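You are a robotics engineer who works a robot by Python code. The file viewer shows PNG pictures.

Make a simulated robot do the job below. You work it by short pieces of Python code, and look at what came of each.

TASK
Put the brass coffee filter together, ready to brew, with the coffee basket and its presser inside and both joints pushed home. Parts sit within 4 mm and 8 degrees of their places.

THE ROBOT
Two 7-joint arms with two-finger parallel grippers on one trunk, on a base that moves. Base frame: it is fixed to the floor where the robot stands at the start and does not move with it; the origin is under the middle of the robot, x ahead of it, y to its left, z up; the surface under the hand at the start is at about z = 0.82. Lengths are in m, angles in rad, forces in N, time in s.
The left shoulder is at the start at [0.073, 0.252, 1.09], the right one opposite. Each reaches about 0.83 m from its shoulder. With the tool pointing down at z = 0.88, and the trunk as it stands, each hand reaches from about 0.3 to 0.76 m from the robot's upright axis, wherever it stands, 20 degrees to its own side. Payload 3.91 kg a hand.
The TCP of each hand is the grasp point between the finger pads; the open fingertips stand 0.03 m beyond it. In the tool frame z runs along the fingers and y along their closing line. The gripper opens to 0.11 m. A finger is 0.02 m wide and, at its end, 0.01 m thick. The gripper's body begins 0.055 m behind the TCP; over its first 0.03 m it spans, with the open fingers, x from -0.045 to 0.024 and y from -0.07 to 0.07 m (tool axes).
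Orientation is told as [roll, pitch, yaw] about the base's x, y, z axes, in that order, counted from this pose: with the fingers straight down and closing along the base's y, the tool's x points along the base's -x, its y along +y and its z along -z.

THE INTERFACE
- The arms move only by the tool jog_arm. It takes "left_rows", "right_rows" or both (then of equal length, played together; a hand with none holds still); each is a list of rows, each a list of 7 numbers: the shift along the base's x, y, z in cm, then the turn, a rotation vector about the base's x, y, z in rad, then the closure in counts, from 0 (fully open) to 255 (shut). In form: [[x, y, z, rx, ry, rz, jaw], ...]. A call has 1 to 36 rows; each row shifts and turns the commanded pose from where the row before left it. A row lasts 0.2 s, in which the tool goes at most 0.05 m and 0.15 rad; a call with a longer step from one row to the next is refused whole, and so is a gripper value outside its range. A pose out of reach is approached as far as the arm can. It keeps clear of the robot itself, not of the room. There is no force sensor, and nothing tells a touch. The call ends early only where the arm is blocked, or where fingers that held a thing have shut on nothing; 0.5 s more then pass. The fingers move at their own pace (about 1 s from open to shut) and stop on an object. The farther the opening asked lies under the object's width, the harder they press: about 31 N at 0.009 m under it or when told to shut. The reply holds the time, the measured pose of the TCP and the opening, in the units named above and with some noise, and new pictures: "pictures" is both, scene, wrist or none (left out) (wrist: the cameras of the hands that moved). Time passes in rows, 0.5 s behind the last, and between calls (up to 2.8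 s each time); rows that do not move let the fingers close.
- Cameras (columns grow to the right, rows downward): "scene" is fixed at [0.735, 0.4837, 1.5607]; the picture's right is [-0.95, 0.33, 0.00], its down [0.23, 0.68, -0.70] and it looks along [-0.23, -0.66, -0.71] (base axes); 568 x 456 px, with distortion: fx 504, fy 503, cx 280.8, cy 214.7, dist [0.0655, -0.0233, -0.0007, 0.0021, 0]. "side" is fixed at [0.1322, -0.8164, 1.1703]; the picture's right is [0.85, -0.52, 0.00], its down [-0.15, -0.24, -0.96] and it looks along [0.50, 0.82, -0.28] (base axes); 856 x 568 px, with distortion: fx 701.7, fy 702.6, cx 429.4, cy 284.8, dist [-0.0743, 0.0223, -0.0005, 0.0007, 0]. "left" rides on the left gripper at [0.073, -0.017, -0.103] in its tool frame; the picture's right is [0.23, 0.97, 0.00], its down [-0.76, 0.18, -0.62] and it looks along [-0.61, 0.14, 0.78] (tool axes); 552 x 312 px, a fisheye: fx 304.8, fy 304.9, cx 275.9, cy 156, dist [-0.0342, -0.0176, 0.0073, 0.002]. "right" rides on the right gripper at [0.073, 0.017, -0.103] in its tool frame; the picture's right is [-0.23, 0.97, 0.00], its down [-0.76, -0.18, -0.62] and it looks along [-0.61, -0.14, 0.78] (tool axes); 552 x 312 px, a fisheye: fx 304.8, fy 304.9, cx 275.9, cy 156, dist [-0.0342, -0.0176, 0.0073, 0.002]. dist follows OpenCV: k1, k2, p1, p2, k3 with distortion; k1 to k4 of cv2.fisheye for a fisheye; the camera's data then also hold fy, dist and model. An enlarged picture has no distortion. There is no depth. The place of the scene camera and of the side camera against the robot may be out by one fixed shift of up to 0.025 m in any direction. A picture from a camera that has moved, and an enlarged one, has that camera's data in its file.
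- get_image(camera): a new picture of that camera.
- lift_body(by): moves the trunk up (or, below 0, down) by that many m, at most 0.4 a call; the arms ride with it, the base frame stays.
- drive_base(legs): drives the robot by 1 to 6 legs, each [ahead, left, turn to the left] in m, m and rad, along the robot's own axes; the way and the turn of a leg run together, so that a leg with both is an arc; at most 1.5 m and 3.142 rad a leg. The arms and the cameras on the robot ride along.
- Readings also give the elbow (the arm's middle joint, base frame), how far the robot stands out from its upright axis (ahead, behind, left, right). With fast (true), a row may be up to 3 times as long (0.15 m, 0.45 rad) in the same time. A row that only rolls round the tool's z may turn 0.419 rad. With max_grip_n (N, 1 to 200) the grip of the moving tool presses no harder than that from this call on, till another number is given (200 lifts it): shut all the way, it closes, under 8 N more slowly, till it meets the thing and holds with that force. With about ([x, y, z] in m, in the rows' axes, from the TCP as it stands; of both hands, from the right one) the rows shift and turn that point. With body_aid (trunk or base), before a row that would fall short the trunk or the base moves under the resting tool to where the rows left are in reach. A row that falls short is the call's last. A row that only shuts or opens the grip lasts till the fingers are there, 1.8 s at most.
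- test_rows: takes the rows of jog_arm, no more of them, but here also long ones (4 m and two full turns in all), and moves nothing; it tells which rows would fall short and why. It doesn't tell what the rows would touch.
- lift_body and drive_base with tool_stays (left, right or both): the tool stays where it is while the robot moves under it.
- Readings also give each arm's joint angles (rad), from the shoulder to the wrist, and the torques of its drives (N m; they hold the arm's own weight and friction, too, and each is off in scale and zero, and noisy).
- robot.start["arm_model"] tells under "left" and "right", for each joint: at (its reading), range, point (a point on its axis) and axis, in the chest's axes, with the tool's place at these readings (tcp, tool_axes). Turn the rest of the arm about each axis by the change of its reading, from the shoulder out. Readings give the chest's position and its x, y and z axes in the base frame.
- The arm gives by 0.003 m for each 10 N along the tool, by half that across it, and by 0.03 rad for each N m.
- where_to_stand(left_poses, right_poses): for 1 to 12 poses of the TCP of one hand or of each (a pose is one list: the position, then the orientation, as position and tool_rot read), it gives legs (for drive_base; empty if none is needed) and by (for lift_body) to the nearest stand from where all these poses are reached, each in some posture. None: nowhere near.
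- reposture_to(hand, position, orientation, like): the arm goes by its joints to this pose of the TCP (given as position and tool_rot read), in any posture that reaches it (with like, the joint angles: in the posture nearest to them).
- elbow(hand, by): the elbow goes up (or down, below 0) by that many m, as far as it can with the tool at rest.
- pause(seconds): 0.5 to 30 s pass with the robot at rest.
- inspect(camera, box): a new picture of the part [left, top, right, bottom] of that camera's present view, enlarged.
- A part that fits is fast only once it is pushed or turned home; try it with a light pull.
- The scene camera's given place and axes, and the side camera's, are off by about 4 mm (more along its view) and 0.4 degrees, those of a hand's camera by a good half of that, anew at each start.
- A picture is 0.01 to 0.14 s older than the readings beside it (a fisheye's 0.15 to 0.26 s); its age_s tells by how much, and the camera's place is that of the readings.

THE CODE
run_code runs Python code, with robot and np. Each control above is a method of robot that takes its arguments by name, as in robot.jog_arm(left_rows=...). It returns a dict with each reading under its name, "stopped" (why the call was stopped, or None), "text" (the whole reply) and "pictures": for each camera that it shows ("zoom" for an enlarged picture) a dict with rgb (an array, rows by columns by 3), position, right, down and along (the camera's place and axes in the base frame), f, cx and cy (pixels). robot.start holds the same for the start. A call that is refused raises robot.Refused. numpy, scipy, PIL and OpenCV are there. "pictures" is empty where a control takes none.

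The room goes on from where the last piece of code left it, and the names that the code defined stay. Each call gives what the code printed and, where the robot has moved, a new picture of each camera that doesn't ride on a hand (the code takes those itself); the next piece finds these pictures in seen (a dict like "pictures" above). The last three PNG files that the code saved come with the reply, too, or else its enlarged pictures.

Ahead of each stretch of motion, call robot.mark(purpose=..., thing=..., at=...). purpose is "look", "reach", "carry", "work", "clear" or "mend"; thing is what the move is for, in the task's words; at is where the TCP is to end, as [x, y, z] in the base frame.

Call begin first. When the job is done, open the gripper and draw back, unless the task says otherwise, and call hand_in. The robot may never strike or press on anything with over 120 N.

Request:
begin()

```text
The code runs in /workdir/runs/start0.
time: 0.0
left_position: [0.5228, 0.101, 1.173]
left_tool_rot: [0.001, -0.003, 0.001]
left_grip_width: 0.1099
left_joint angles: [2.583, 0.339, -1.463, 1.299, -1.185, 1.934, -2.086]
left_joint torques: [11.43, 0.66, 6.41, -1.46, -0.04, 0.09, -0.04]
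left_elbow: [0.36, 0.3351, 1.2421]
right_position: [0.3673, -0.2283, 1.1407]
right_tool_rot: [0.0, -0.001, 0.001]
right_grip_width: 0.1101
right_joint angles: [2.47, 0.874, -1.183, 2.066, -0.998, 2.011, -1.772]
right_joint torques: [10.35, -2.14, 7.67, -2.58, 0.04, -0.05, 0.08]
right_elbow: [0.2873, -0.4863, 1.1852]
trunk travel left (down, up): [-0.354, 0.16]
robot x, y, heading: [0.0, 0.0021, -0.004]
stands out: [0.572, 0.305, 0.406, 0.562]
chest position: [0.0559, -0.0004, 1.1004]
chest axes: [[0.8619, 0.0, -0.5071], [0.0, 1.0, 0.0], [0.5071, 0.0, 0.8619]]
at 0 s; pictures: scene, side
```

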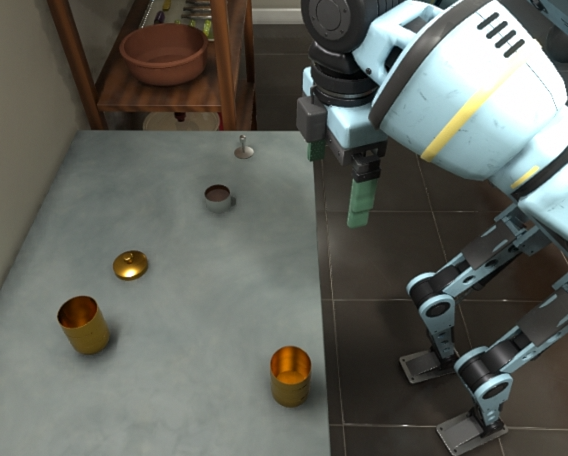

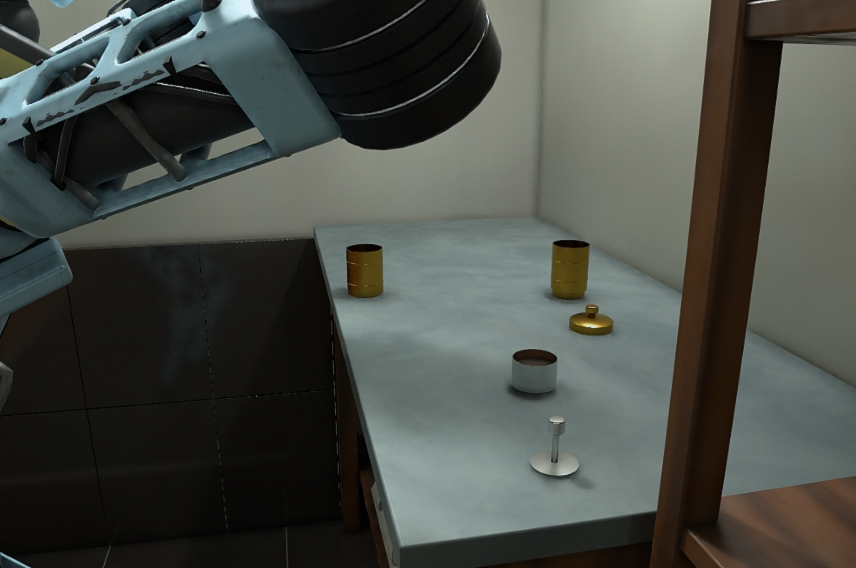

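```python
from PIL import Image
import cv2, json
print(robot.start.keys())
for k,v in robot.start['pictures'].items():
    print(k,{a:(b if a!='rgb' else b.shape) for a,b in v.items()})
print(robot.start['arm_model'])
Z={}
def zoom(cam,box,name):
    r=robot.inspect(camera=cam,box=box)
    p=r['pictures']['zoom']
    Z[name]=p
    Image.fromarray(p['rgb']).save(name+'.png')
    print(name,{a:(b if a!='rgb' else b.shape) for a,b in p.items()})
    return p
zoom('side',[320,230,410,310],'sA')
zoom('side',[530,230,640,345],'sB')
zoom('side',[480,335,620,490],'sC')
```

```text
dict_keys(['stopped', 'text', 'time', 'left_position', 'left_tool_rot', 'left_grip_width', 'left_joint angles', 'left_joint torques', 'left_elbow', 'right_position', 'right_tool_rot', 'right_grip_width', 'right_joint angles', 'right_joint torques', 'right_elbow', 'trunk travel left (down, up)', 'robot x, y, heading', 'stands out', 'chest position', 'chest axes', 'pictures', 'arm_model'])
scene {'position': array([0.735 , 0.4837, 1.5607]), 'right': array([-0.9454,  0.326 ,  0.    ]), 'down': array([ 0.2329,  0.6753, -0.6998]), 'along': array([-0.2282, -0.6615, -0.7144]), 'f': 504.0, 'cx': 280.8, 'cy': 214.7, 'fy': 503.0, 'dist': array([ 0.0655, -0.0233, -0.0007,  0.0021,  0.    ]), 'model': 'radial', 'age_s': 0.105, 'rgb': (456, 568, 3)}
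right {'position': array([ 0.2941, -0.2112,  1.2426]), 'right': array([ 2.273e-01,  9.738e-01, -3.000e-04]), 'down': array([ 0.7607, -0.1774,  0.6245]), 'along': array([ 0.608 , -0.1422, -0.7811]), 'f': 304.8, 'cx': 275.9, 'cy': 156.0, 'fy': 304.9, 'dist': array([-0.0342, -0.0176,  0.0073,  0.002 ]), 'model': 'fisheye', 'age_s': 0.19, 'rgb': (312, 552, 3)}
left {'position': array([0.449 , 0.0852, 1.2764]), 'right': array([-2.281e-01,  9.737e-01,  2.000e-04]), 'down': array([0.7607, 0.1781, 0.6242]), 'along': array([ 0.6077,  0.1425, -0.7813]), 'f': 304.8, 'cx': 275.9, 'cy': 156.0, 'fy': 304.9, 'dist': array([-0.0342, -0.0176,  0.0073,  0.002 ]), 'model': 'fisheye', 'age_s': 0.229, 'rgb': (312, 552, 3)}
side {'position': array([ 0.1322, -0.8164,  1.1703]), 'right': array([ 0.8531, -0.5217,  0.    ]), 'down': array([-0.1476, -0.2414, -0.9591]), 'along': array([ 0.5004,  0.8182, -0.283 ]), 'f': 701.7, 'cx': 429.4, 'cy': 284.8, 'fy': 702.6, 'dist': array([-0.0743,  0.0223, -0.0005,  0.0007,  0.    ]), 'model': 'radial', 'age_s': 0.127, 'rgb': (568, 856, 3)}
{'left': {'at': [2.58396, 0.33912, -1.46311, 1.29922, -1.18508, 1.9347, -2.08497], 'range': [[-1.15192, 2.96706], [-0.40143, 2.56563], [-2.56563, 2.56563], [0.03491, 2.51327], [-2.86234, 2.86234], [-2.00713, 2.00713], [-3.00197, 3.00197]], 'point': [[0.02, 0.182, 0.0], [0.02, 0.252, 0.0], [0.0698, 0.2852, 0.0799], [0.1886, 0.3346, 0.2764], [0.2234, 0.2717, 0.3499], [0.2683, 0.1017, 0.4627], [0.2963, 0.1017, 0.4153]], 'axis': [[0.0, -1.0, 0.0], [-0.8485, 0.0, 0.5292], [-0.4991, -0.3327, -0.8002], [0.8625, -0.1014, -0.4958], [-0.2146, 0.814, -0.5398], [0.7491, 0.4918, 0.4438], [-0.5093, -0.0008, 0.8606]], 'slides': [False, False, False, False, False, False, False], 'tcp': [0.365, 0.1018, 0.2992], 'tool_axes': [[-0.8606, 0.0001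, -0.5093], [-0.0003, 1.0, 0.0007], [0.5093, 0.0008, -0.8606]]}, 'right': {'at': [2.46999, 0.87476, -1.18333, 2.06577, -0.99763, 2.00992, -1.77099], 'range': [[-1.15192, 2.96706], [-0.40143, 2.56563], [-2.56563, 2.56563], [0.03491, 2.51327], [-2.86234, 2.86234], [-2.00713, 2.00713], [-3.00197, 3.00197]], 'point': [[0.02, -0.182, 0.0], [0.02, -0.252, 0.0], [0.0598, -0.3286, 0.0501], [0.1572, -0.4896, 0.1908], [0.1638, -0.4142, 0.2603], [0.1511, -0.2289, 0.356], [0.1791, -0.2289, 0.3086]], 'axis': [[0.0, -1.0, 0.0], [0.7828, 0.0, -0.6223], [0.399, -0.7674, 0.5019], [-0.9052, -0.2423, 0.3492], [-0.0607, 0.8869, 0.4579], [-0.8443, 0.1991, -0.4975], [0.5077, 0.0001, -0.8615]], 'slides': [False, False, False, False, False, False, False], 'tcp': [0.2476, -0.2289, 0.1923], 'tool_axes': [[-0.8615, 0.0001, -0.5077], [0.0, 1.0, 0.0002], [0.5077, 0.0001, -0.8615]]}}
sA {'position': array([ 0.1322, -0.8164,  1.1703]), 'right': array([ 0.8531, -0.5217,  0.    ]), 'down': array([-0.1476, -0.2414, -0.9591]), 'along': array([ 0.5004,  0.8182, -0.283 ]), 'f': 4983.2, 'cx': 886.2, 'cy': 389.3, 'age_s': 0.127, 'rgb': (569, 856, 3)}
sB {'position': array([ 0.1322, -0.8164,  1.1703]), 'right': array([ 0.8531, -0.5217,  0.    ]), 'down': array([-0.1476, -0.2414, -0.9591]), 'along': array([ 0.5004,  0.8182, -0.283 ]), 'f': 3448.8, 'cx': -340.4, 'cy': 270.7, 'age_s': 0.127, 'rgb': (569, 856, 3)}
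sC {'position': array([ 0.1322, -0.8164,  1.1703]), 'right': array([ 0.8531, -0.5217,  0.    ]), 'down': array([-0.1476, -0.2414, -0.9591]), 'along': array([ 0.5004,  0.8182, -0.283 ]), 'f': 2537.7, 'cx': -12.2, 'cy': -181.6, 'age_s': 0.127, 'rgb': (569, 856, 3)}
at 0 s; pictures: sA.png, sB.png, sC.png
```

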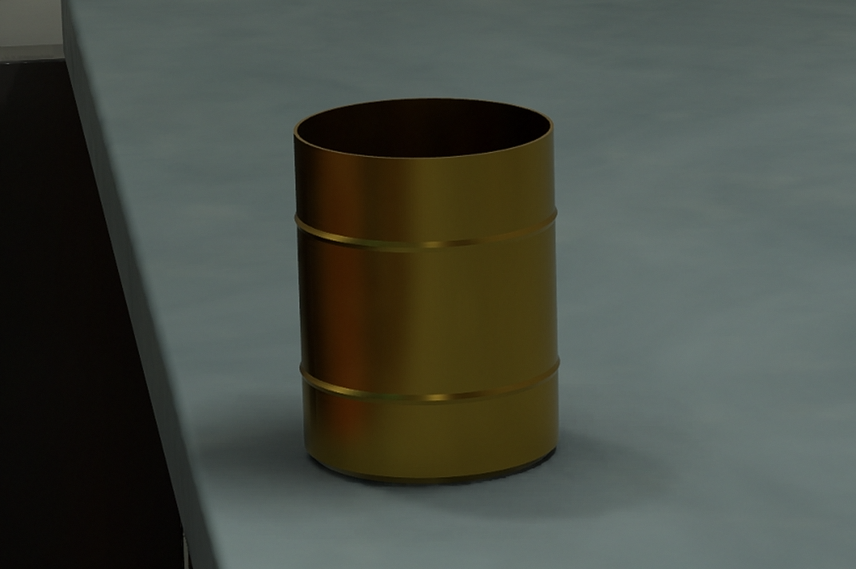

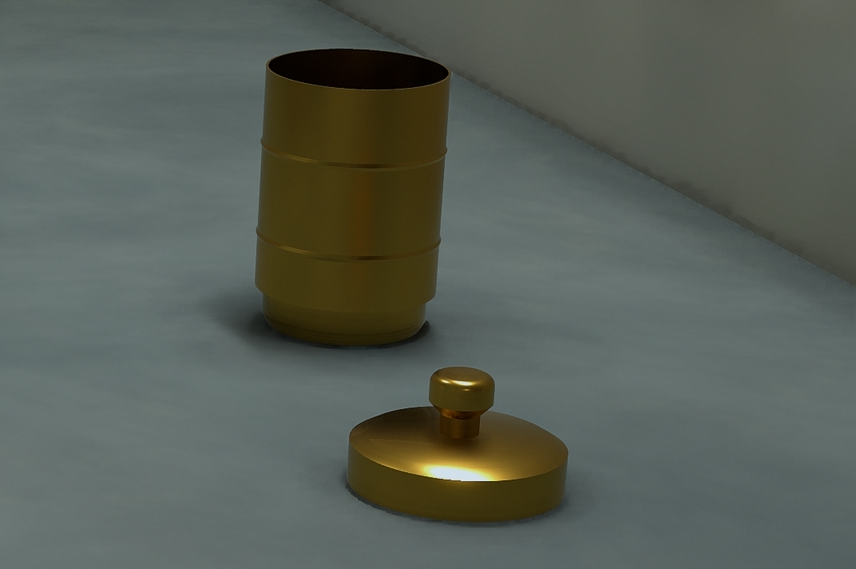

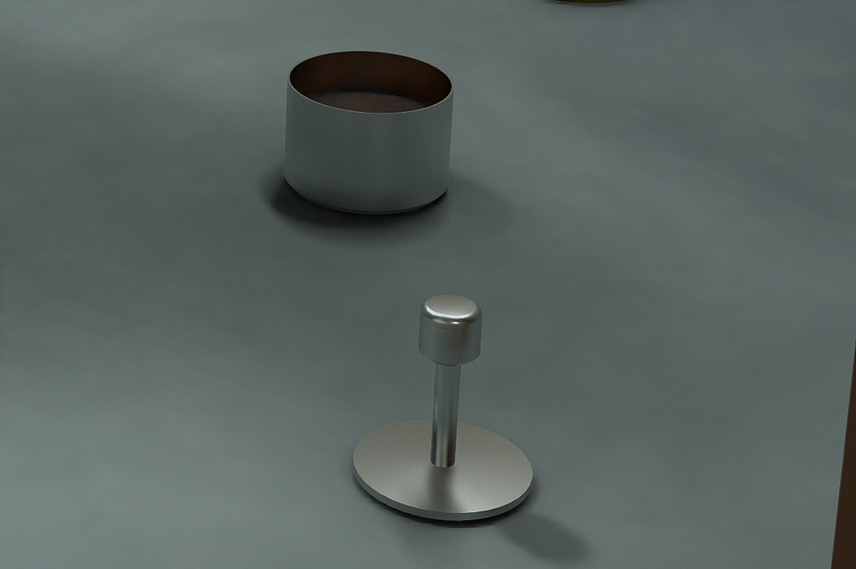

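```python
zoom('scene',[250,335,335,415],'cA')
zoom('scene',[45,240,165,365],'cB')
zoom('scene',[190,125,280,225],'cC')
```

```text
cA {'position': array([0.735 , 0.4837, 1.5607]), 'right': array([-0.9454,  0.326 ,  0.    ]), 'down': array([ 0.2329,  0.6753, -0.6998]), 'along': array([-0.2282, -0.6615, -0.7144]), 'f': 2892.4, 'cx': 217.7, 'cy': -688.8, 'age_s': 0.105, 'rgb': (453, 568, 3)}
cB {'position': array([0.735 , 0.4837, 1.5607]), 'right': array([-0.9454,  0.326 ,  0.    ]), 'down': array([ 0.2329,  0.6753, -0.6998]), 'along': array([-0.2282, -0.6615, -0.7144]), 'f': 1836.8, 'cx': 919.1, 'cy': -91.9, 'age_s': 0.105, 'rgb': (453, 568, 3)}
cC {'position': array([0.735 , 0.4837, 1.5607]), 'right': array([-0.9454,  0.326 ,  0.    ]), 'down': array([ 0.2329,  0.6753, -0.6998]), 'along': array([-0.2282, -0.6615, -0.7144]), 'f': 2284.0, 'cx': 491.2, 'cy': 406.1, 'age_s': 0.105, 'rgb': (453, 568, 3)}
at 0 s; pictures: cA.png, cB.png, cC.png
```

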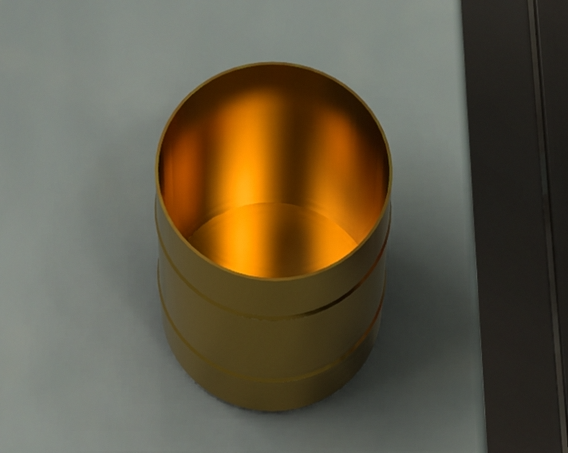

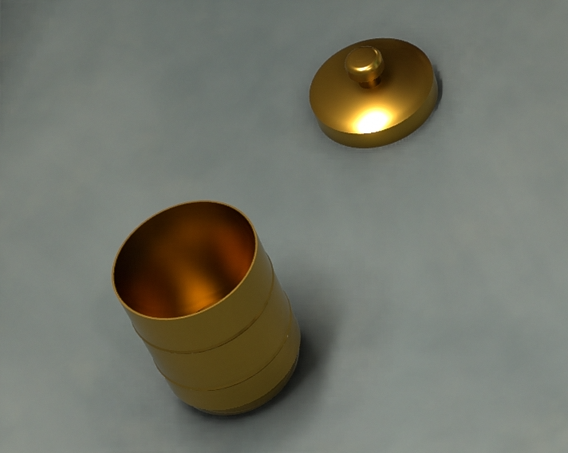

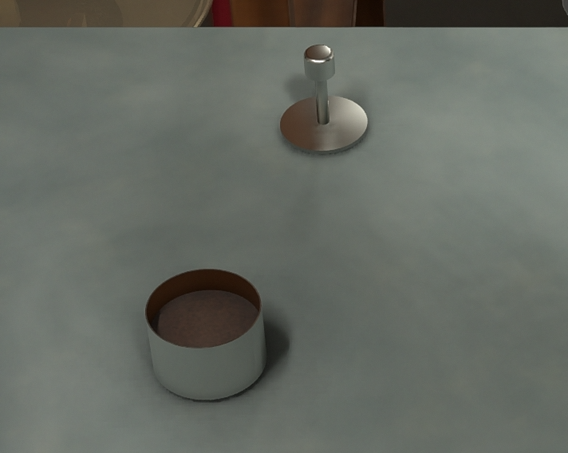

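```python
for c in ['left','right']:
    p=robot.get_image(camera=c)['pictures'][c]
    Z['w0'+c]=p
    Image.fromarray(p['rgb']).resize((1104,624),Image.LANCZOS).save('w0'+c+'.png')
```

```text
at 0 s; pictures: w0left.png, w0right.png
```

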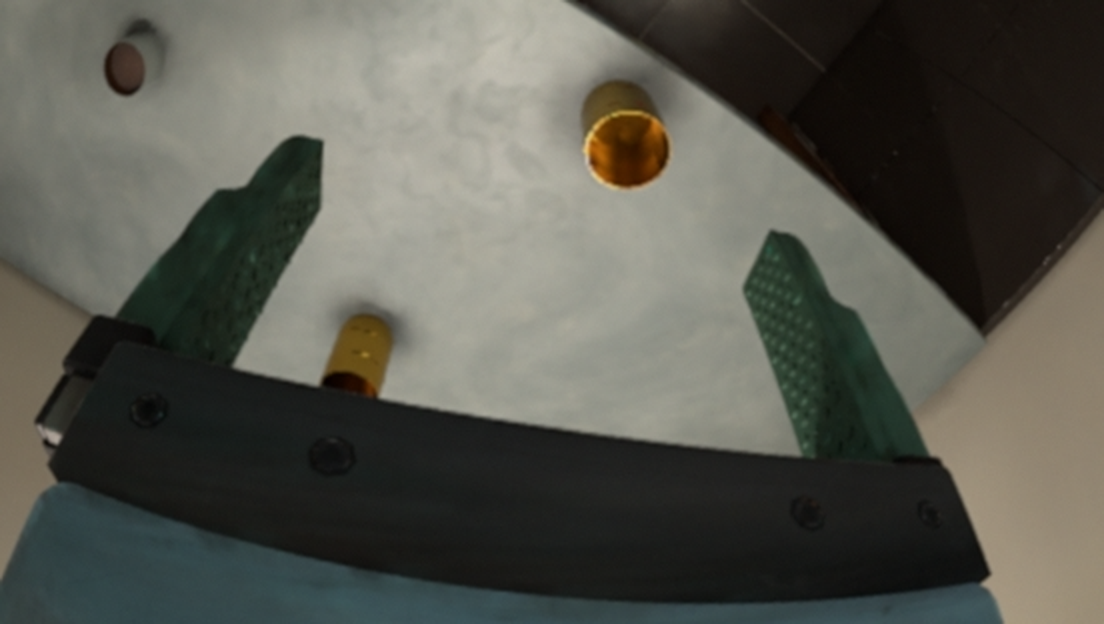

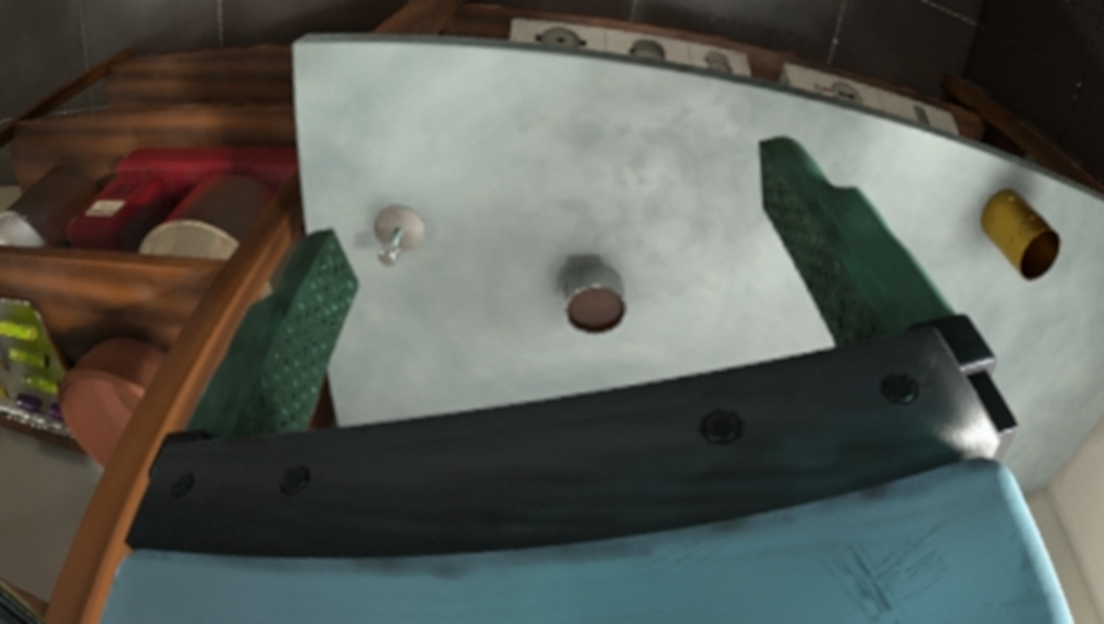

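```python
zoom('right',[245,0,385,50],'sheet1')
zoom('right',[380,20,490,80],'sheet2')
zoom('side',[345,450,425,568],'sheet3')
```

```text
sheet1 {'position': array([ 0.2941, -0.2112,  1.2426]), 'right': array([ 2.273e-01,  9.738e-01, -3.000e-04]), 'down': array([ 0.7607, -0.1774,  0.6245]), 'along': array([ 0.608 , -0.1422, -0.7811]), 'f': 1031.3, 'cx': 116.3, 'cy': 775.2, 'age_s': 0.19, 'rgb': (552, 552, 3)}
sheet2 {'position': array([ 0.2941, -0.2112,  1.2426]), 'right': array([ 2.273e-01,  9.738e-01, -3.000e-04]), 'down': array([ 0.7607, -0.1774,  0.6245]), 'along': array([ 0.608 , -0.1422, -0.7811]), 'f': 901.8, 'cx': -330.6, 'cy': 676.5, 'age_s': 0.19, 'rgb': (552, 552, 3)}
sheet3 {'position': array([ 0.1322, -0.8164,  1.1703]), 'right': array([ 0.8531, -0.5217,  0.    ]), 'down': array([-0.1476, -0.2414, -0.9591]), 'along': array([ 0.5004,  0.8182, -0.283 ]), 'f': 3294.7, 'cx': 639.3, 'cy': -778.1, 'age_s': 0.127, 'rgb': (569, 856, 3)}
at 0 s; pictures: sheet1.png, sheet2.png, sheet3.png
```

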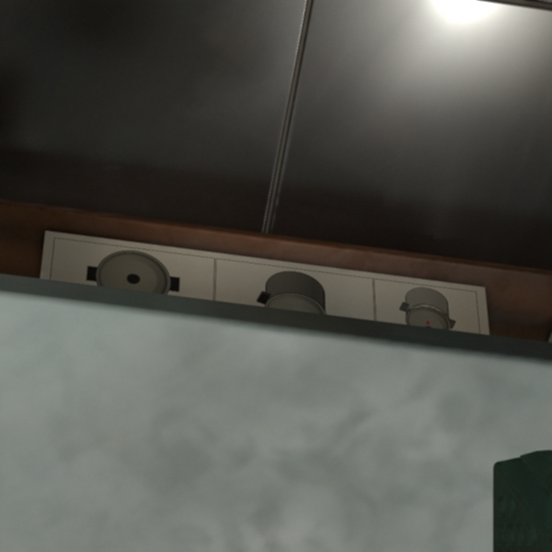

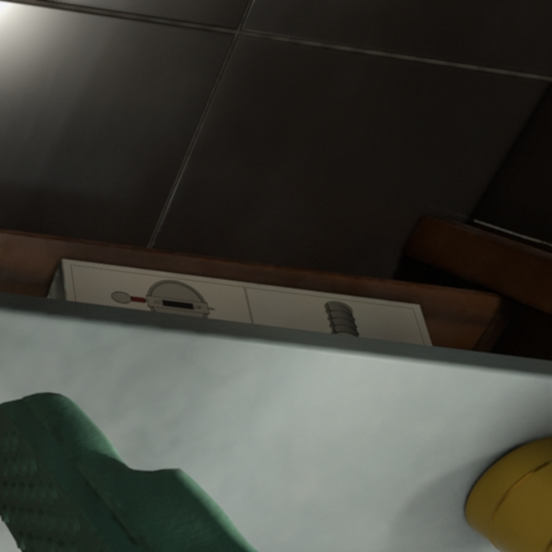

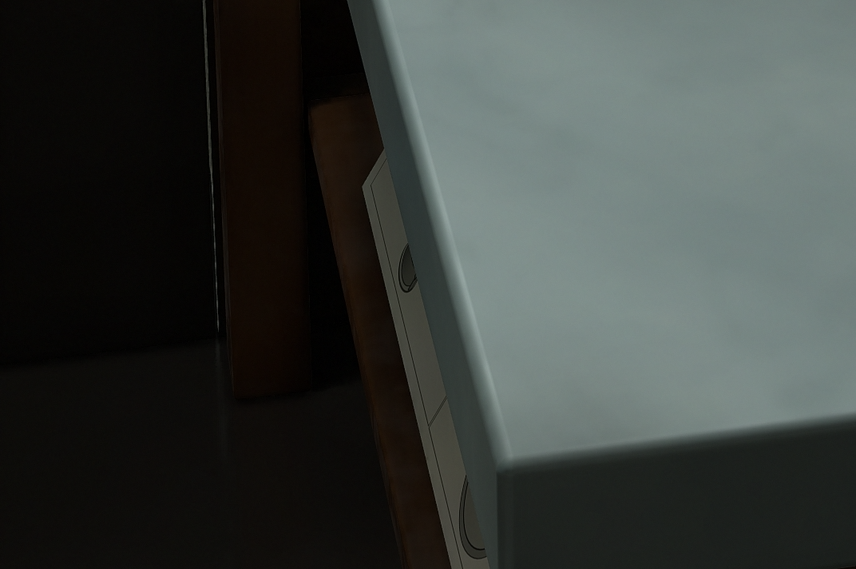

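```python
zoom('left',[275,30,350,105],'lA')
zoom('right',[262,112,332,182],'rK')
zoom('right',[168,85,232,149],'rP')
```

```text
lA {'position': array([0.449 , 0.0852, 1.2764]), 'right': array([-2.281e-01,  9.737e-01,  2.000e-04]), 'down': array([0.7607, 0.1781, 0.6242]), 'along': array([ 0.6077,  0.1425, -0.7813]), 'f': 1945.7, 'cx': 19.8, 'cy': 880.4, 'age_s': 0.229, 'rgb': (552, 552, 3)}
rK {'position': array([ 0.2941, -0.2112,  1.2426]), 'right': array([ 2.273e-01,  9.738e-01, -3.000e-04]), 'down': array([ 0.7607, -0.1774,  0.6245]), 'along': array([ 0.608 , -0.1422, -0.7811]), 'f': 2059.2, 'cx': 130.0, 'cy': 338.3, 'age_s': 0.19, 'rgb': (552, 552, 3)}
rP {'position': array([ 0.2941, -0.2112,  1.2426]), 'right': array([ 2.273e-01,  9.738e-01, -3.000e-04]), 'down': array([ 0.7607, -0.1774,  0.6245]), 'along': array([ 0.608 , -0.1422, -0.7811]), 'f': 2059.2, 'cx': 816.3, 'cy': 556.8, 'age_s': 0.19, 'rgb': (552, 552, 3)}
at 0 s; pictures: lA.png, rK.png, rP.png
```

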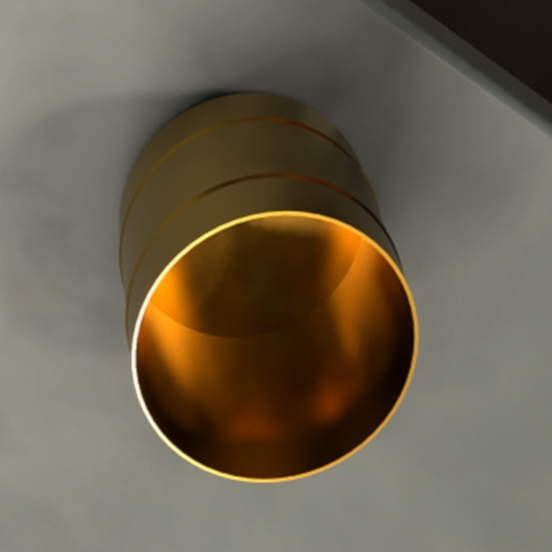

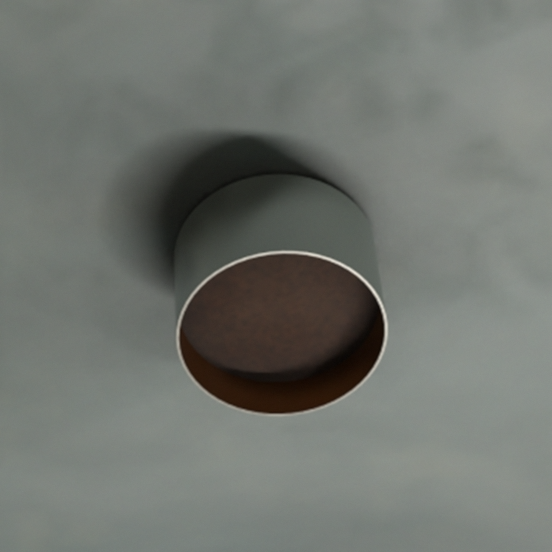

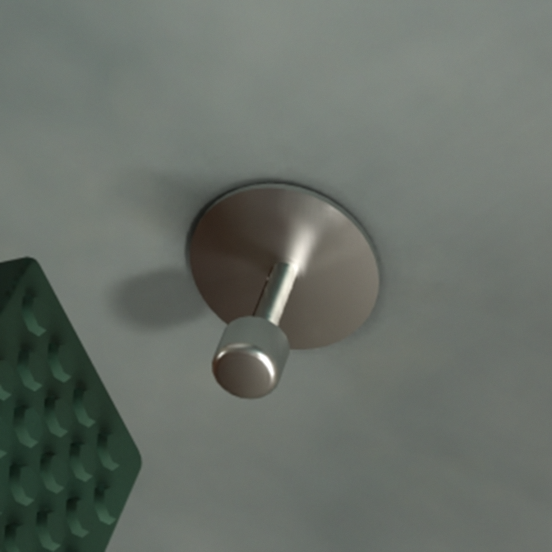

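```python
zoom('left',[145,145,210,210],'lB')
zoom('left',[35,0,100,60],'lK')
zoom('right',[478,85,542,149],'rA')
```

```text
lB {'position': array([0.449 , 0.0852, 1.2764]), 'right': array([-2.281e-01,  9.737e-01,  2.000e-04]), 'down': array([0.7607, 0.1781, 0.6242]), 'along': array([ 0.6077,  0.1425, -0.7813]), 'f': 2059.2, 'cx': 984.2, 'cy': 117.1, 'age_s': 0.229, 'rgb': (552, 552, 3)}
lK {'position': array([0.449 , 0.0852, 1.2764]), 'right': array([-2.281e-01,  9.737e-01,  2.000e-04]), 'down': array([0.7607, 0.1781, 0.6242]), 'along': array([ 0.6077,  0.1425, -0.7813]), 'f': 982.9, 'cx': 1234.7, 'cy': 861.6, 'age_s': 0.229, 'rgb': (552, 552, 3)}
rA {'position': array([ 0.2941, -0.2112,  1.2426]), 'right': array([ 2.273e-01,  9.738e-01, -3.000e-04]), 'down': array([ 0.7607, -0.1774,  0.6245]), 'along': array([ 0.608 , -0.1422, -0.7811]), 'f': 1065.1, 'cx': -853.9, 'cy': 478.0, 'age_s': 0.19, 'rgb': (552, 552, 3)}
at 0 s; pictures: lB.png, lK.png, rA.png
```

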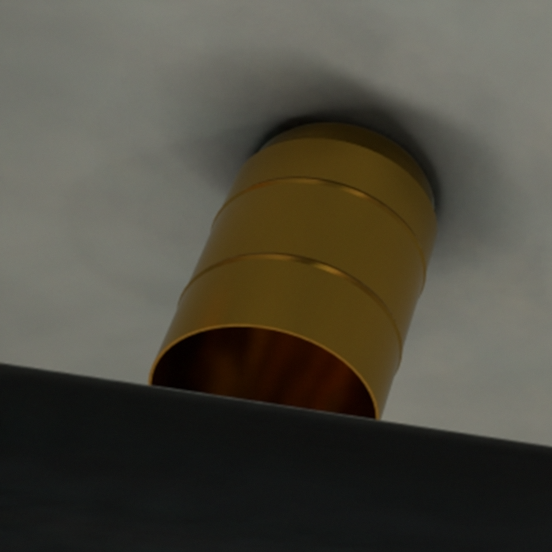

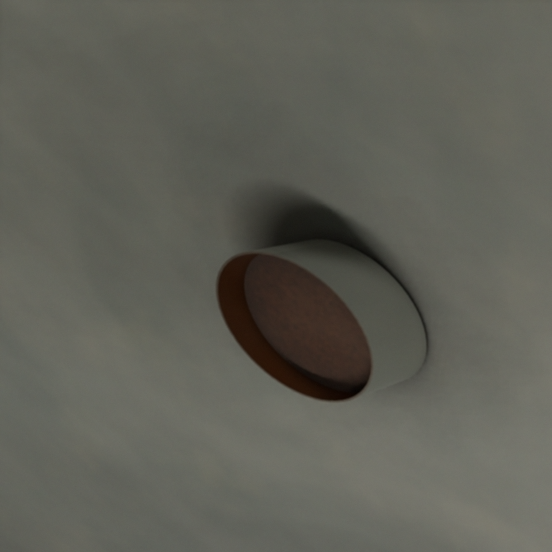

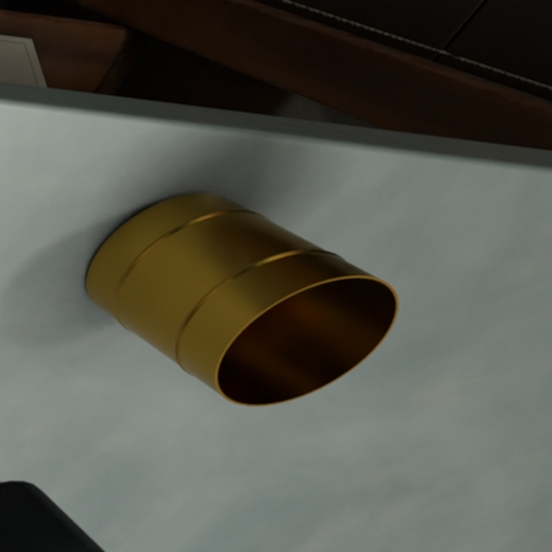

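```python
from scipy.optimize import least_squares
from scipy.spatial.transform import Rotation as Rot
from scipy.ndimage import map_coordinates, gaussian_filter
def camRt(p,off=None):
    R=np.array([p['right'],p['down'],p['along']],float); t=np.array(p['position'],float)
    U,_,Vt=np.linalg.svd(R); R=U@Vt
    if off is not None:   # offsets in camera frame
        t=t+R.T@off[:3]; R=Rot.from_rotvec(off[3:6]).as_matrix()@R
    return R,t
def proj(p,X,off=None):
    R,t=camRt(p,off); c=(np.atleast_2d(X)-t)@R.T
    return np.c_[p['f']*c[:,0]/c[:,2]+p['cx'],p['f']*c[:,1]/c[:,2]+p['cy']]
def ray(p,uv,off=None):
    R,t=camRt(p,off); uv=np.atleast_2d(uv).astype(float)
    d=np.c_[(uv[:,0]-p['cx'])/p['f'],(uv[:,1]-p['cy'])/p['f'],np.ones(len(uv))]@R
    return t,d/np.linalg.norm(d,axis=1)[:,None]
def onz(p,uv,z,off=None):
    t,d=ray(p,uv,off); return t+d*((z-t[2])/d[:,2])[:,None]
TH=np.linspace(0,2*np.pi,721)
def circ(c,r,th=TH): return np.c_[c[0]+r*np.cos(th),c[1]+r*np.sin(th),np.full(len(th),c[2])]
def cdist(p,c,r,pts,off=None):
    q=proj(p,circ(c,r),off); pts=np.array(pts,float); cen=q.mean(0)
    d=np.linalg.norm(pts[:,None]-q[None,:-1],axis=2); i=d.argmin(1)
    tg=q[(i+1)%720]-q[(i-1)%720]; n=np.c_[tg[:,1],-tg[:,0]]; n/=np.linalg.norm(n,axis=1)[:,None]
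    n*=np.sign(((q[i]-cen)*n).sum(1))[:,None]
    return ((pts-q[i])*n).sum(1)
obs={'A':{'sA':[(294,129),(554,125),(424,97),(424,158)],'cA':[(156,168),(392,175),(274,62),(274,281)],'lA':[(131,360),(419,335),(285,210),(265,483)],'rA':[(217,380),(399,302),(250,405),(355,276)]},
'B':{'sB':[(266,65),(451,73),(350,48),(365,89)],'cB':[(112,275),(258,245),(205,200),(163,320)],'lB':[(149,380),(240,324),(380,415)]},
'K':{'sC':[(288,77),(454,87),(360,51),(380,113)],'cC':[(146,312),(262,305),(207,268),(202,348)],'rK':[(177,338),(388,330),(288,250),(276,415)],'lK':[(217,285),(247,253),(372,365),(337,401)]},
'P':{'sC':[(353,459),(533,473),(420,420),(455,514)],'cC':[(280,124),(368,122),(323,151)],'rP':[(189,252),(379,280),(272,185),(305,348)]},
'L':{'sB':[(349,437),(568,452),(470,481)],'cB':[(309,95),(434,75),(358,134),(385,38)]}}
cams={'s':0,'c':1,'l':2,'r':3}
names=list(obs)
def unpack(x):
    return {n:x[4*i:4*i+4] for i,n in enumerate(names)}, x[4*len(names):].reshape(4,6)
def res(x,sig=1.0):
    C,O=unpack(x); r=[]
    for n in names:
        for im,pts in obs[n].items():
            r+=list(cdist(Z[im],C[n][:3],C[n][3],pts,O[cams[im[0]]])/sig/np.sqrt(max(1,len(pts)/8)))
    for i in range(4):
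        r+=list(O[i,:3]/(0.015 if i<2 else 0.002))+list(O[i,3:]/(0.006 if i<2 else 0.0035))
    return np.array(r)
x0=[]
for n,h in zip(names,[.9,.91,.855,.822,.835]):
    im=[k for k in obs[n] if k[0]=='c'][0]
    x0+=list(onz(Z[im],obs[n][im],h).mean(0))+[0.03]
x0=np.r_[x0,np.zeros(24)]
s=least_squares(res,x0,x_scale=0.001); C,O=unpack(s.x)
np.set_printoptions(precision=4,suppress=True,linewidth=160)
print(C,O,s.cost)
```

```text
{'A': array([0.5977, 0.1716, 0.8996, 0.0288]), 'B': array([ 0.8687, -0.0077,  0.9082,  0.0289]), 'K': array([ 0.603 , -0.2432,  0.8582,  0.0253]), 'P': array([ 0.5081, -0.387 ,  0.8271,  0.022 ]), 'L': array([ 0.7918, -0.1384,  0.8354,  0.0302])} [[-0.0153  0.0071  0.0084  0.0037  0.0003 -0.0031]
 [ 0.0133  0.007   0.0077  0.0061 -0.001   0.0017]
 [-0.0004 -0.0006  0.0035  0.001   0.0033 -0.0039]
 [-0.0006  0.0012 -0.0035  0.0006 -0.0063  0.0034]] 14.303499683020153
at 0 s; pictures: none, as the robot has not moved
```

```python
def front_z(im,c,r,uv,off):
    # height at which a ray meets the near side of a vertical cylinder
    t,d=ray(Z[im],uv,off); d=d[0]
    a=d[:2]@d[:2]; b=2*d[:2]@(t[:2]-c[:2]); cc=(t[:2]-c[:2])@(t[:2]-c[:2])-r*r
    s_=(-b-np.sqrt(max(0,b*b-4*a*cc)))/(2*a); return (t+s_*d)[2]
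def sil(im,c,uv,off):
    t,d=ray(Z[im],uv,off); d=d[0]
    s_=((c[:2]-t[:2])@d[:2])/(d[:2]@d[:2]); q=t+s_*d
    n=np.array([d[1],-d[0]]);n/=np.linalg.norm(n)
    return np.array([(q[:2]-c[:2])@n,q[2]])
zoom('side',[535,232,605,305],'sB2')
zoom('side',[555,295,625,342],'sL2')
zoom('side',[500,340,570,400],'sK2')
o=O[0]
print('A bottom',front_z('sA',C['A'],.027,(432,486),o),front_z('sA',C['A'],.0288,(432,478),o))
print('B bottom',front_z('sB',C['B'],.024,(345,347),o),'shoulder',front_z('sB',C['B'],.0288,(345,313),o),sil('sB',C['B'],(256,287),o),sil('sB',C['B'],(436,296),o),sil('sB',C['B'],(263,310),o),sil('sB',C['B'],(426,318),o))
print('K bottom',front_z('sC',C['K'],.024,(370,214),o))
print('P',front_z('sC',C['P'],.022,(450,521),o),[sil('sC',C['P'],q,o) for q in [(420,312),(483,315),(419,350),(481,354),(451,306),(434,400),(458,400)]])
print('L',front_z('sB',C['L'],.030,(465,522),o),[sil('sB',C['L'],q,o) for q in [(430,380),(495,384),(429,400),(494,402),(462,375),(441,425),(479,427),(460,433)]])
```

```text
sB2 {'position': array([ 0.1322, -0.8164,  1.1703]), 'right': array([ 0.8531, -0.5217,  0.    ]), 'down': array([-0.1476, -0.2414, -0.9591]), 'along': array([ 0.5004,  0.8182, -0.283 ]), 'f': 5447.6, 'cx': -667.2, 'cy': 410.8, 'age_s': 0.127, 'rgb': (569, 856, 3)}
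sL2 {'position': array([ 0.1322, -0.8164,  1.1703]), 'right': array([ 0.8531, -0.5217,  0.    ]), 'down': array([-0.1476, -0.2414, -0.9591]), 'along': array([ 0.5004,  0.8182, -0.283 ]), 'f': 8439.9, 'cx': -1511.9, 'cy': -123.2, 'age_s': 0.127, 'rgb': (569, 856, 3)}
sK2 {'position': array([ 0.1322, -0.8164,  1.1703]), 'right': array([ 0.8531, -0.5217,  0.    ]), 'down': array([-0.1476, -0.2414, -0.9591]), 'along': array([ 0.5004,  0.8182, -0.283 ]), 'f': 6603.1, 'cx': -569.0, 'cy': -519.3, 'age_s': 0.127, 'rgb': (569, 856, 3)}
A bottom 0.8242881281564154 0.8267188590605029
B bottom 0.8228022300940917 shoulder 0.8355766314160262 [-0.0286  0.8341] [0.0286 0.8344] [-0.026   0.8264] [0.0259 0.8268]
K bottom 0.824520147659431
P 0.8251965432162659 [array([-0.0074,  0.8685]), array([0.0077, 0.8692]), array([-0.0071,  0.8582]), array([0.0077, 0.8587]), array([-0.    ,  0.8708]), array([-0.0029,  0.845 ]), array([0.0029, 0.8456])]
L 0.8233401998387748 [array([-0.0088,  0.8538]), array([0.009, 0.854]), array([-0.0087,  0.8479]), array([0.0091, 0.8487]), array([-0.0001,  0.8559]), array([-0.005 ,  0.8407]), array([0.0055, 0.841 ]), array([0.0004, 0.8388])]
at 0 s; pictures: sB2.png, sL2.png, sK2.png
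```

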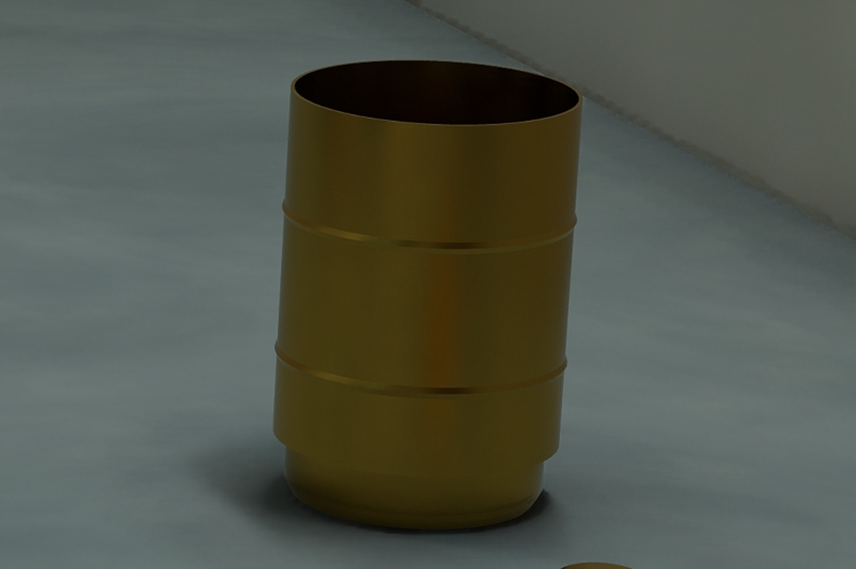

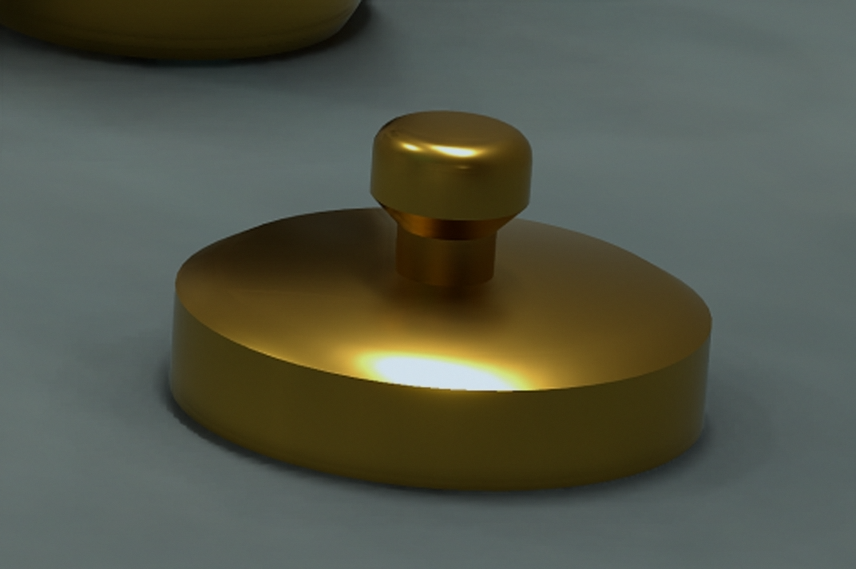

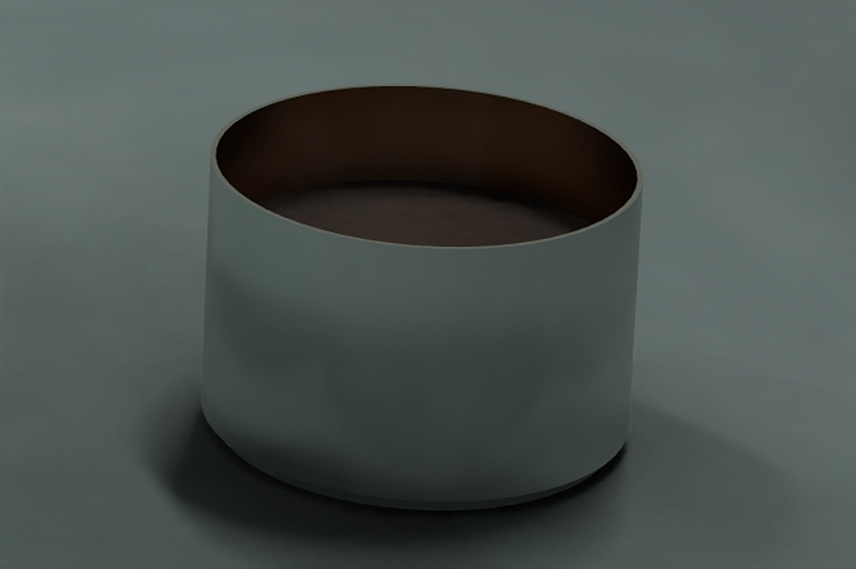

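```python
zoom('scene',[325,160,400,236],'fing1')
p=zoom('scene',[50,285,125,360],'cB2')
a=(255*(p['rgb']/255.)**0.6).astype(np.uint8); Image.fromarray(a).resize((1136,906),Image.LANCZOS).save('cB2.png')
zoom('left',[350,100,480,240],'fing2')
```

```text
fing1 {'position': array([0.735 , 0.4837, 1.5607]), 'right': array([-0.9454,  0.326 ,  0.    ]), 'down': array([ 0.2329,  0.6753, -0.6998]), 'along': array([-0.2282, -0.6615, -0.7144]), 'f': 3005.4, 'cx': -201.1, 'cy': 326.1, 'age_s': 0.105, 'rgb': (453, 568, 3)}
cB2 {'position': array([0.735 , 0.4837, 1.5607]), 'right': array([-0.9454,  0.326 ,  0.    ]), 'down': array([ 0.2329,  0.6753, -0.6998]), 'along': array([-0.2282, -0.6615, -0.7144]), 'f': 3060.0, 'cx': 1446.9, 'cy': -423.4, 'age_s': 0.105, 'rgb': (453, 568, 3)}
fing2 {'position': array([0.449 , 0.0852, 1.2764]), 'right': array([-0.2281,  0.9737,  0.0002]), 'down': array([0.7607, 0.1781, 0.6242]), 'along': array([ 0.6077,  0.1425, -0.7813]), 'f': 924.8, 'cx': -230.3, 'cy': 219.8, 'age_s': 0.229, 'rgb': (552, 552, 3)}
at 0 s; pictures: fing1.png, cB2.png, fing2.png
```

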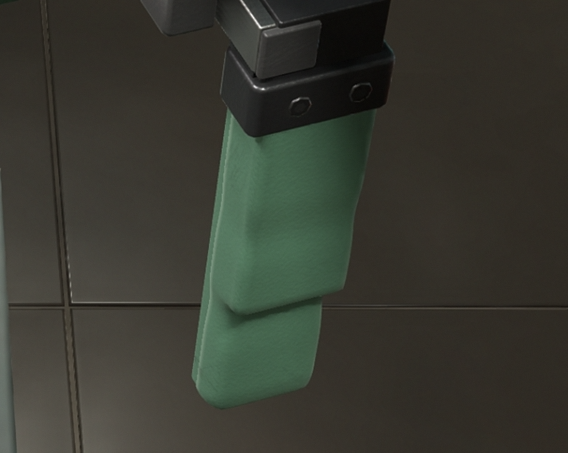

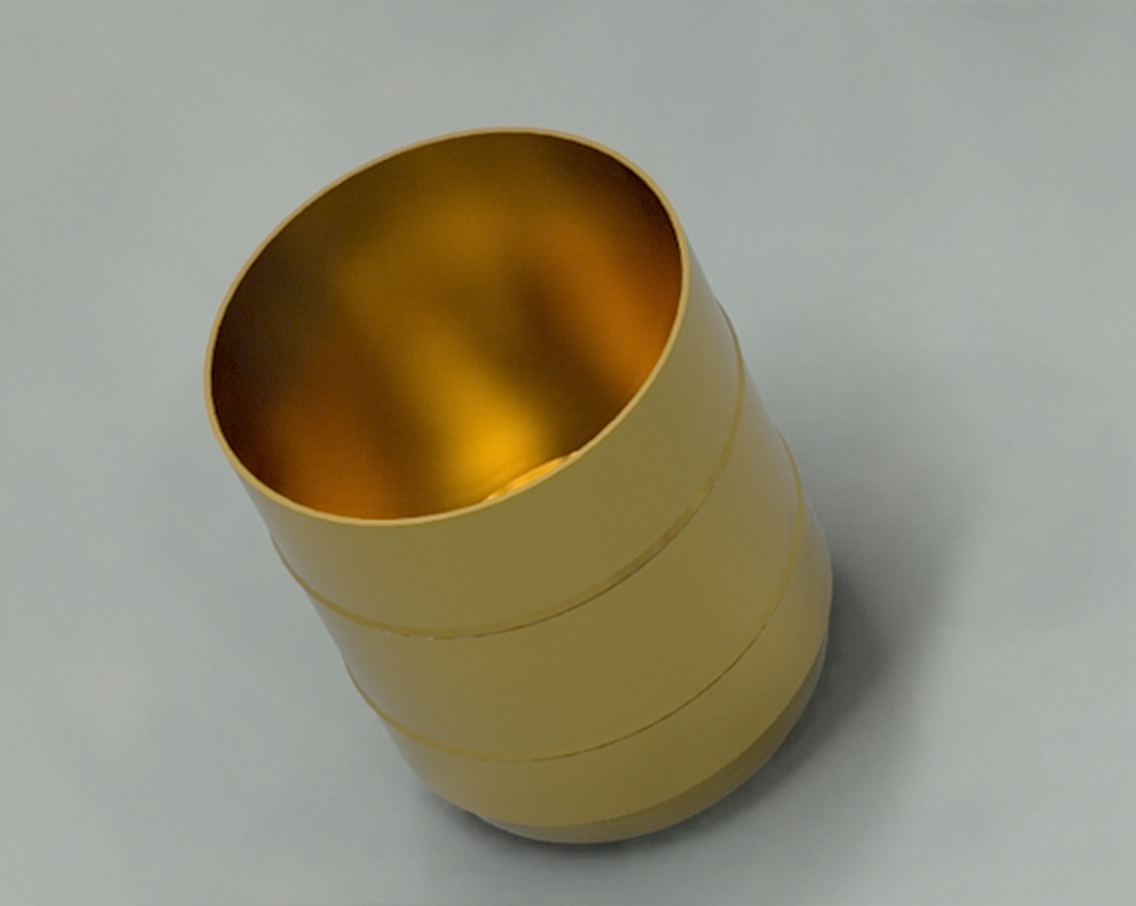

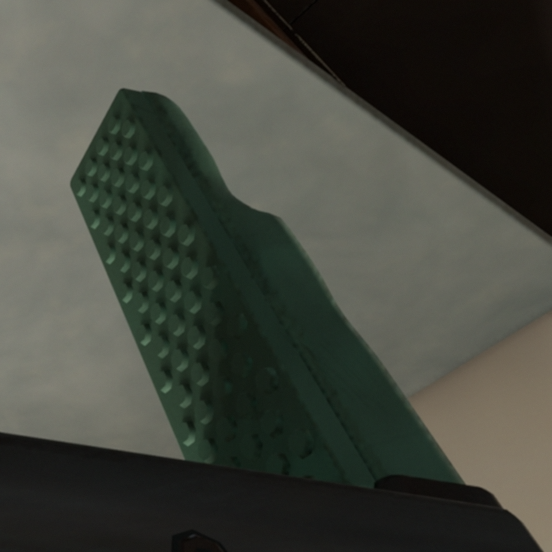

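```python
R0=np.diag([-1.,1,-1])
def toolR(rpy): return Rot.from_euler('xyz',rpy).as_matrix()@R0
st=robot.start
tl=np.array(st['left_position']);Rl=toolR(st['left_tool_rot'])
def onplane_tool(p,uv,tcp,R,ax,val,off=None):
    t,d=ray(p,uv,off); t=R.T@(t-tcp); d=d@R
    return t+d*((val-t[ax])/d[:,ax])[:,None]
print(onplane_tool(Z['fing2'],[(122,89),(165,96),(200,135),(232,194),(255,210),(277,215),(310,260),(340,310),(400,385),(462,482),(345,482),(377,478),(485,490)],tl,Rl,0,0.009)*1000)
print(onplane_tool(Z['fing2'],[(122,89),(70,183),(185,460),(345,482)],tl,Rl,1,0.055)*1000)
print(onplane_tool(Z['fing1'],[(215,408),(308,387),(237,315),(343,290),(255,140),(372,112)],tl,Rl,1,0.067,O[1])*1000)
# chamber floor
t,d=ray(Z['cB2'],[(535/2,468/2)],O[1]); d=d[0]; c=C['B']; r=0.028
a=d[:2]@d[:2]; b=2*d[:2]@(t[:2]-c[:2]); cc=(t[:2]-c[:2])@(t[:2]-c[:2])-r*r
print('floor',t+d*(-b+np.sqrt(b*b-4*a*cc))/(2*a))
t,d=ray(Z['sK2'],[(420,181)],O[0]); d=d[0]; c=C['K']; r=0.0246
a=d[:2]@d[:2]; b=2*d[:2]@(t[:2]-c[:2]); cc=(t[:2]-c[:2])@(t[:2]-c[:2])-r*r
print('coffee',t+d*(-b+np.sqrt(b*b-4*a*cc))/(2*a))
print([sil('sB2',C['B'],q,O[0]) for q in [(291,85),(295,85),(579,100),(583,100),(274,432),(559,448),(285,455),(543,468),(286,478),(541,490),(297,500),(528,512)]])
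print([sil('sK2',C['K'],q,O[0]) for q in [(211,152),(216,152),(638,180),(643,180)]])
```

```text
[[  9.      60.7841  33.0662]
 [  9.      69.0869  33.9303]
 [  9.      71.0988  22.4536]
 [  9.      69.7549   6.0876]
 [  9.      72.0896   2.9053]
 [  9.      75.5881   2.7367]
 [  9.      75.8926  -7.2189]
 [  9.      75.0751 -17.2847]
 [  9.      76.3232 -29.7578]
 [  9.      75.4939 -43.5543]
 [  9.      59.9669 -46.0926]
 [  9.      64.4005 -44.8738]
 [  9.      77.9071 -44.173 ]]
[[ 13.8831  55.      22.7176]
 [ -5.1356  55.      23.0957]
 [ -5.8161  55.     -33.3383]
 [ 13.2386  55.     -49.8737]]
[[ -9.7732  67.      20.0165]
 [  8.7474  67.      20.9054]
 [ -8.2361  67.      -3.312 ]
 [ 12.2253  67.      -2.842 ]
 [ -9.9692  67.     -44.8561]
 [ 11.2859  67.     -44.8792]]
floor [ 0.8756 -0.0348  0.837 ]
coffee [ 0.6184 -0.224   0.8457]
[array([-0.0288,  0.9083]), array([-0.028 ,  0.9084]), array([0.0281, 0.9078]), array([0.0289, 0.9078]), array([-0.0288,  0.8351]), array([0.0286, 0.835 ]), array([-0.0263,  0.8302]), array([0.0256, 0.8305]), array([-0.0259,  0.8253]), array([0.0255, 0.8258]), array([-0.0235,  0.8206]), array([0.0232, 0.8209])]
[array([-0.0255,  0.8584]), array([-0.025 ,  0.8585]), array([0.0247, 0.858 ]), array([0.0253, 0.8581])]
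at 0 s; pictures: none, as the robot has not moved
```

```python
zoom('left',[60,55,190,190],'fing3')
zoom('right',[80,100,200,225],'fing4')
zoom('right',[365,55,485,180],'fing5')
```

```text
fing3 {'position': array([0.449 , 0.0852, 1.2764]), 'right': array([-0.2281,  0.9737,  0.0002]), 'down': array([0.7607, 0.1781, 0.6242]), 'along': array([ 0.6077,  0.1425, -0.7813]), 'f': 852.1, 'cx': 800.4, 'cy': 403.3, 'age_s': 0.229, 'rgb': (552, 552, 3)}
fing4 {'position': array([ 0.2941, -0.2112,  1.2426]), 'right': array([ 0.2273,  0.9738, -0.0003]), 'down': array([ 0.7607, -0.1774,  0.6245]), 'along': array([ 0.608 , -0.1422, -0.7811]), 'f': 1039.1, 'cx': 816.9, 'cy': 247.7, 'age_s': 0.19, 'rgb': (552, 552, 3)}
fing5 {'position': array([ 0.2941, -0.2112,  1.2426]), 'right': array([ 0.2273,  0.9738, -0.0003]), 'down': array([ 0.7607, -0.1774,  0.6245]), 'along': array([ 0.608 , -0.1422, -0.7811]), 'f': 933.2, 'cx': -282.5, 'cy': 431.9, 'age_s': 0.19, 'rgb': (552, 552, 3)}
at 0 s; pictures: fing3.png, fing4.png, fing5.png
```

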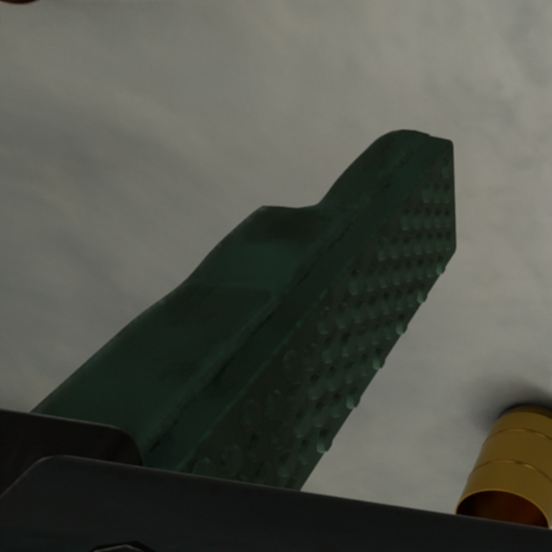

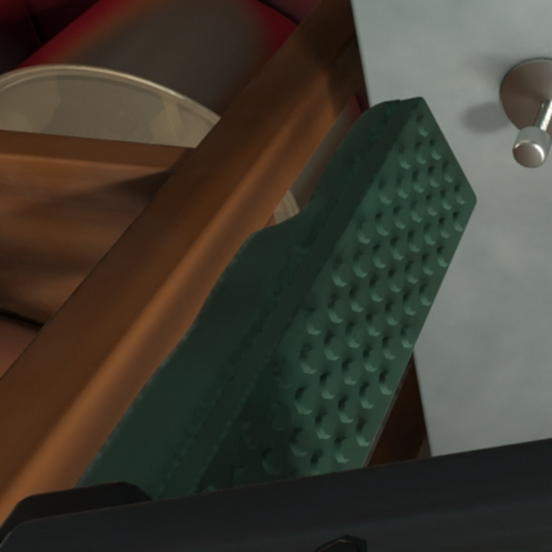

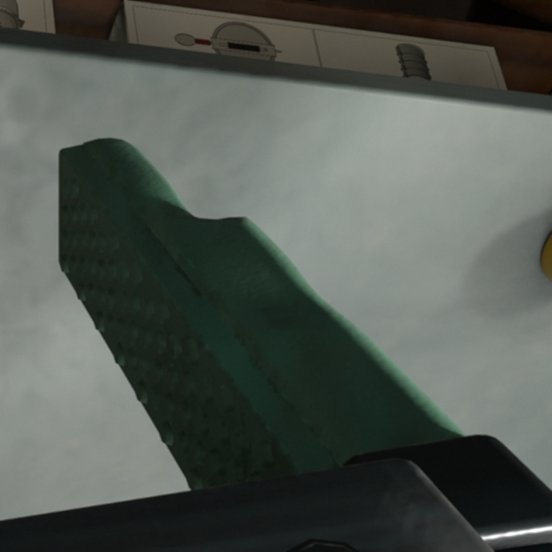

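```python
tr=np.array(st['right_position']);Rr=toolR(st['right_tool_rot'])
print(Rl.T@(Z['fing2']['position']-tl),Rr.T@(Z['fing4']['position']-tr))
for zz in [0.024,0.027,0.03]:
  print(zz)
  print(onplane_tool(Z['fing2'],[(122,88),(70,183)],tl,Rl,2,zz)*1000,onplane_tool(Z['fing3'],[(453,140),(456,251)],tl,Rl,2,zz)*1000)
  print(onplane_tool(Z['fing4'],[(422,96),(477,200)],tr,Rr,2,zz)*1000,onplane_tool(Z['fing5'],[(59,150),(59,264)],tr,Rr,2,zz)*1000)
```

```text
[ 0.0735 -0.0156 -0.1036] [ 0.0731  0.0172 -0.102 ]
0.024
[[13.4452 55.6336 24.    ]
 [-5.6968 55.5039 24.    ]] [[ 12.9923 -56.3111  24.    ]
 [ -6.5544 -56.1981  24.    ]]
[[ 13.9988 -53.1077  24.    ]
 [ -4.2757 -53.2797  24.    ]] [[13.263  51.877  24.    ]
 [-4.9344 51.7682 24.    ]]
0.027
[[12.0335 57.3084 27.    ]
 [-7.5584 57.1757 27.    ]] [[ 11.57   -57.2675  27.    ]
 [ -8.4362 -57.1518  27.    ]]
[[ 12.5918 -54.7814  27.    ]
 [ -6.1179 -54.9575  27.    ]] [[11.8385 52.7035 27.    ]
 [-6.7923 52.5921 27.    ]]
0.03
[[10.6219 58.9832 30.    ]
 [-9.42   58.8475 30.    ]] [[ 10.1477 -58.2238  30.    ]
 [-10.3179 -58.1055  30.    ]]
[[ 11.1848 -56.4551  30.    ]
 [ -7.9601 -56.6353  30.    ]] [[10.414  53.53   30.    ]
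 [-8.6502 53.4159 30.    ]]
at 0 s; pictures: none, as the robot has not moved
```

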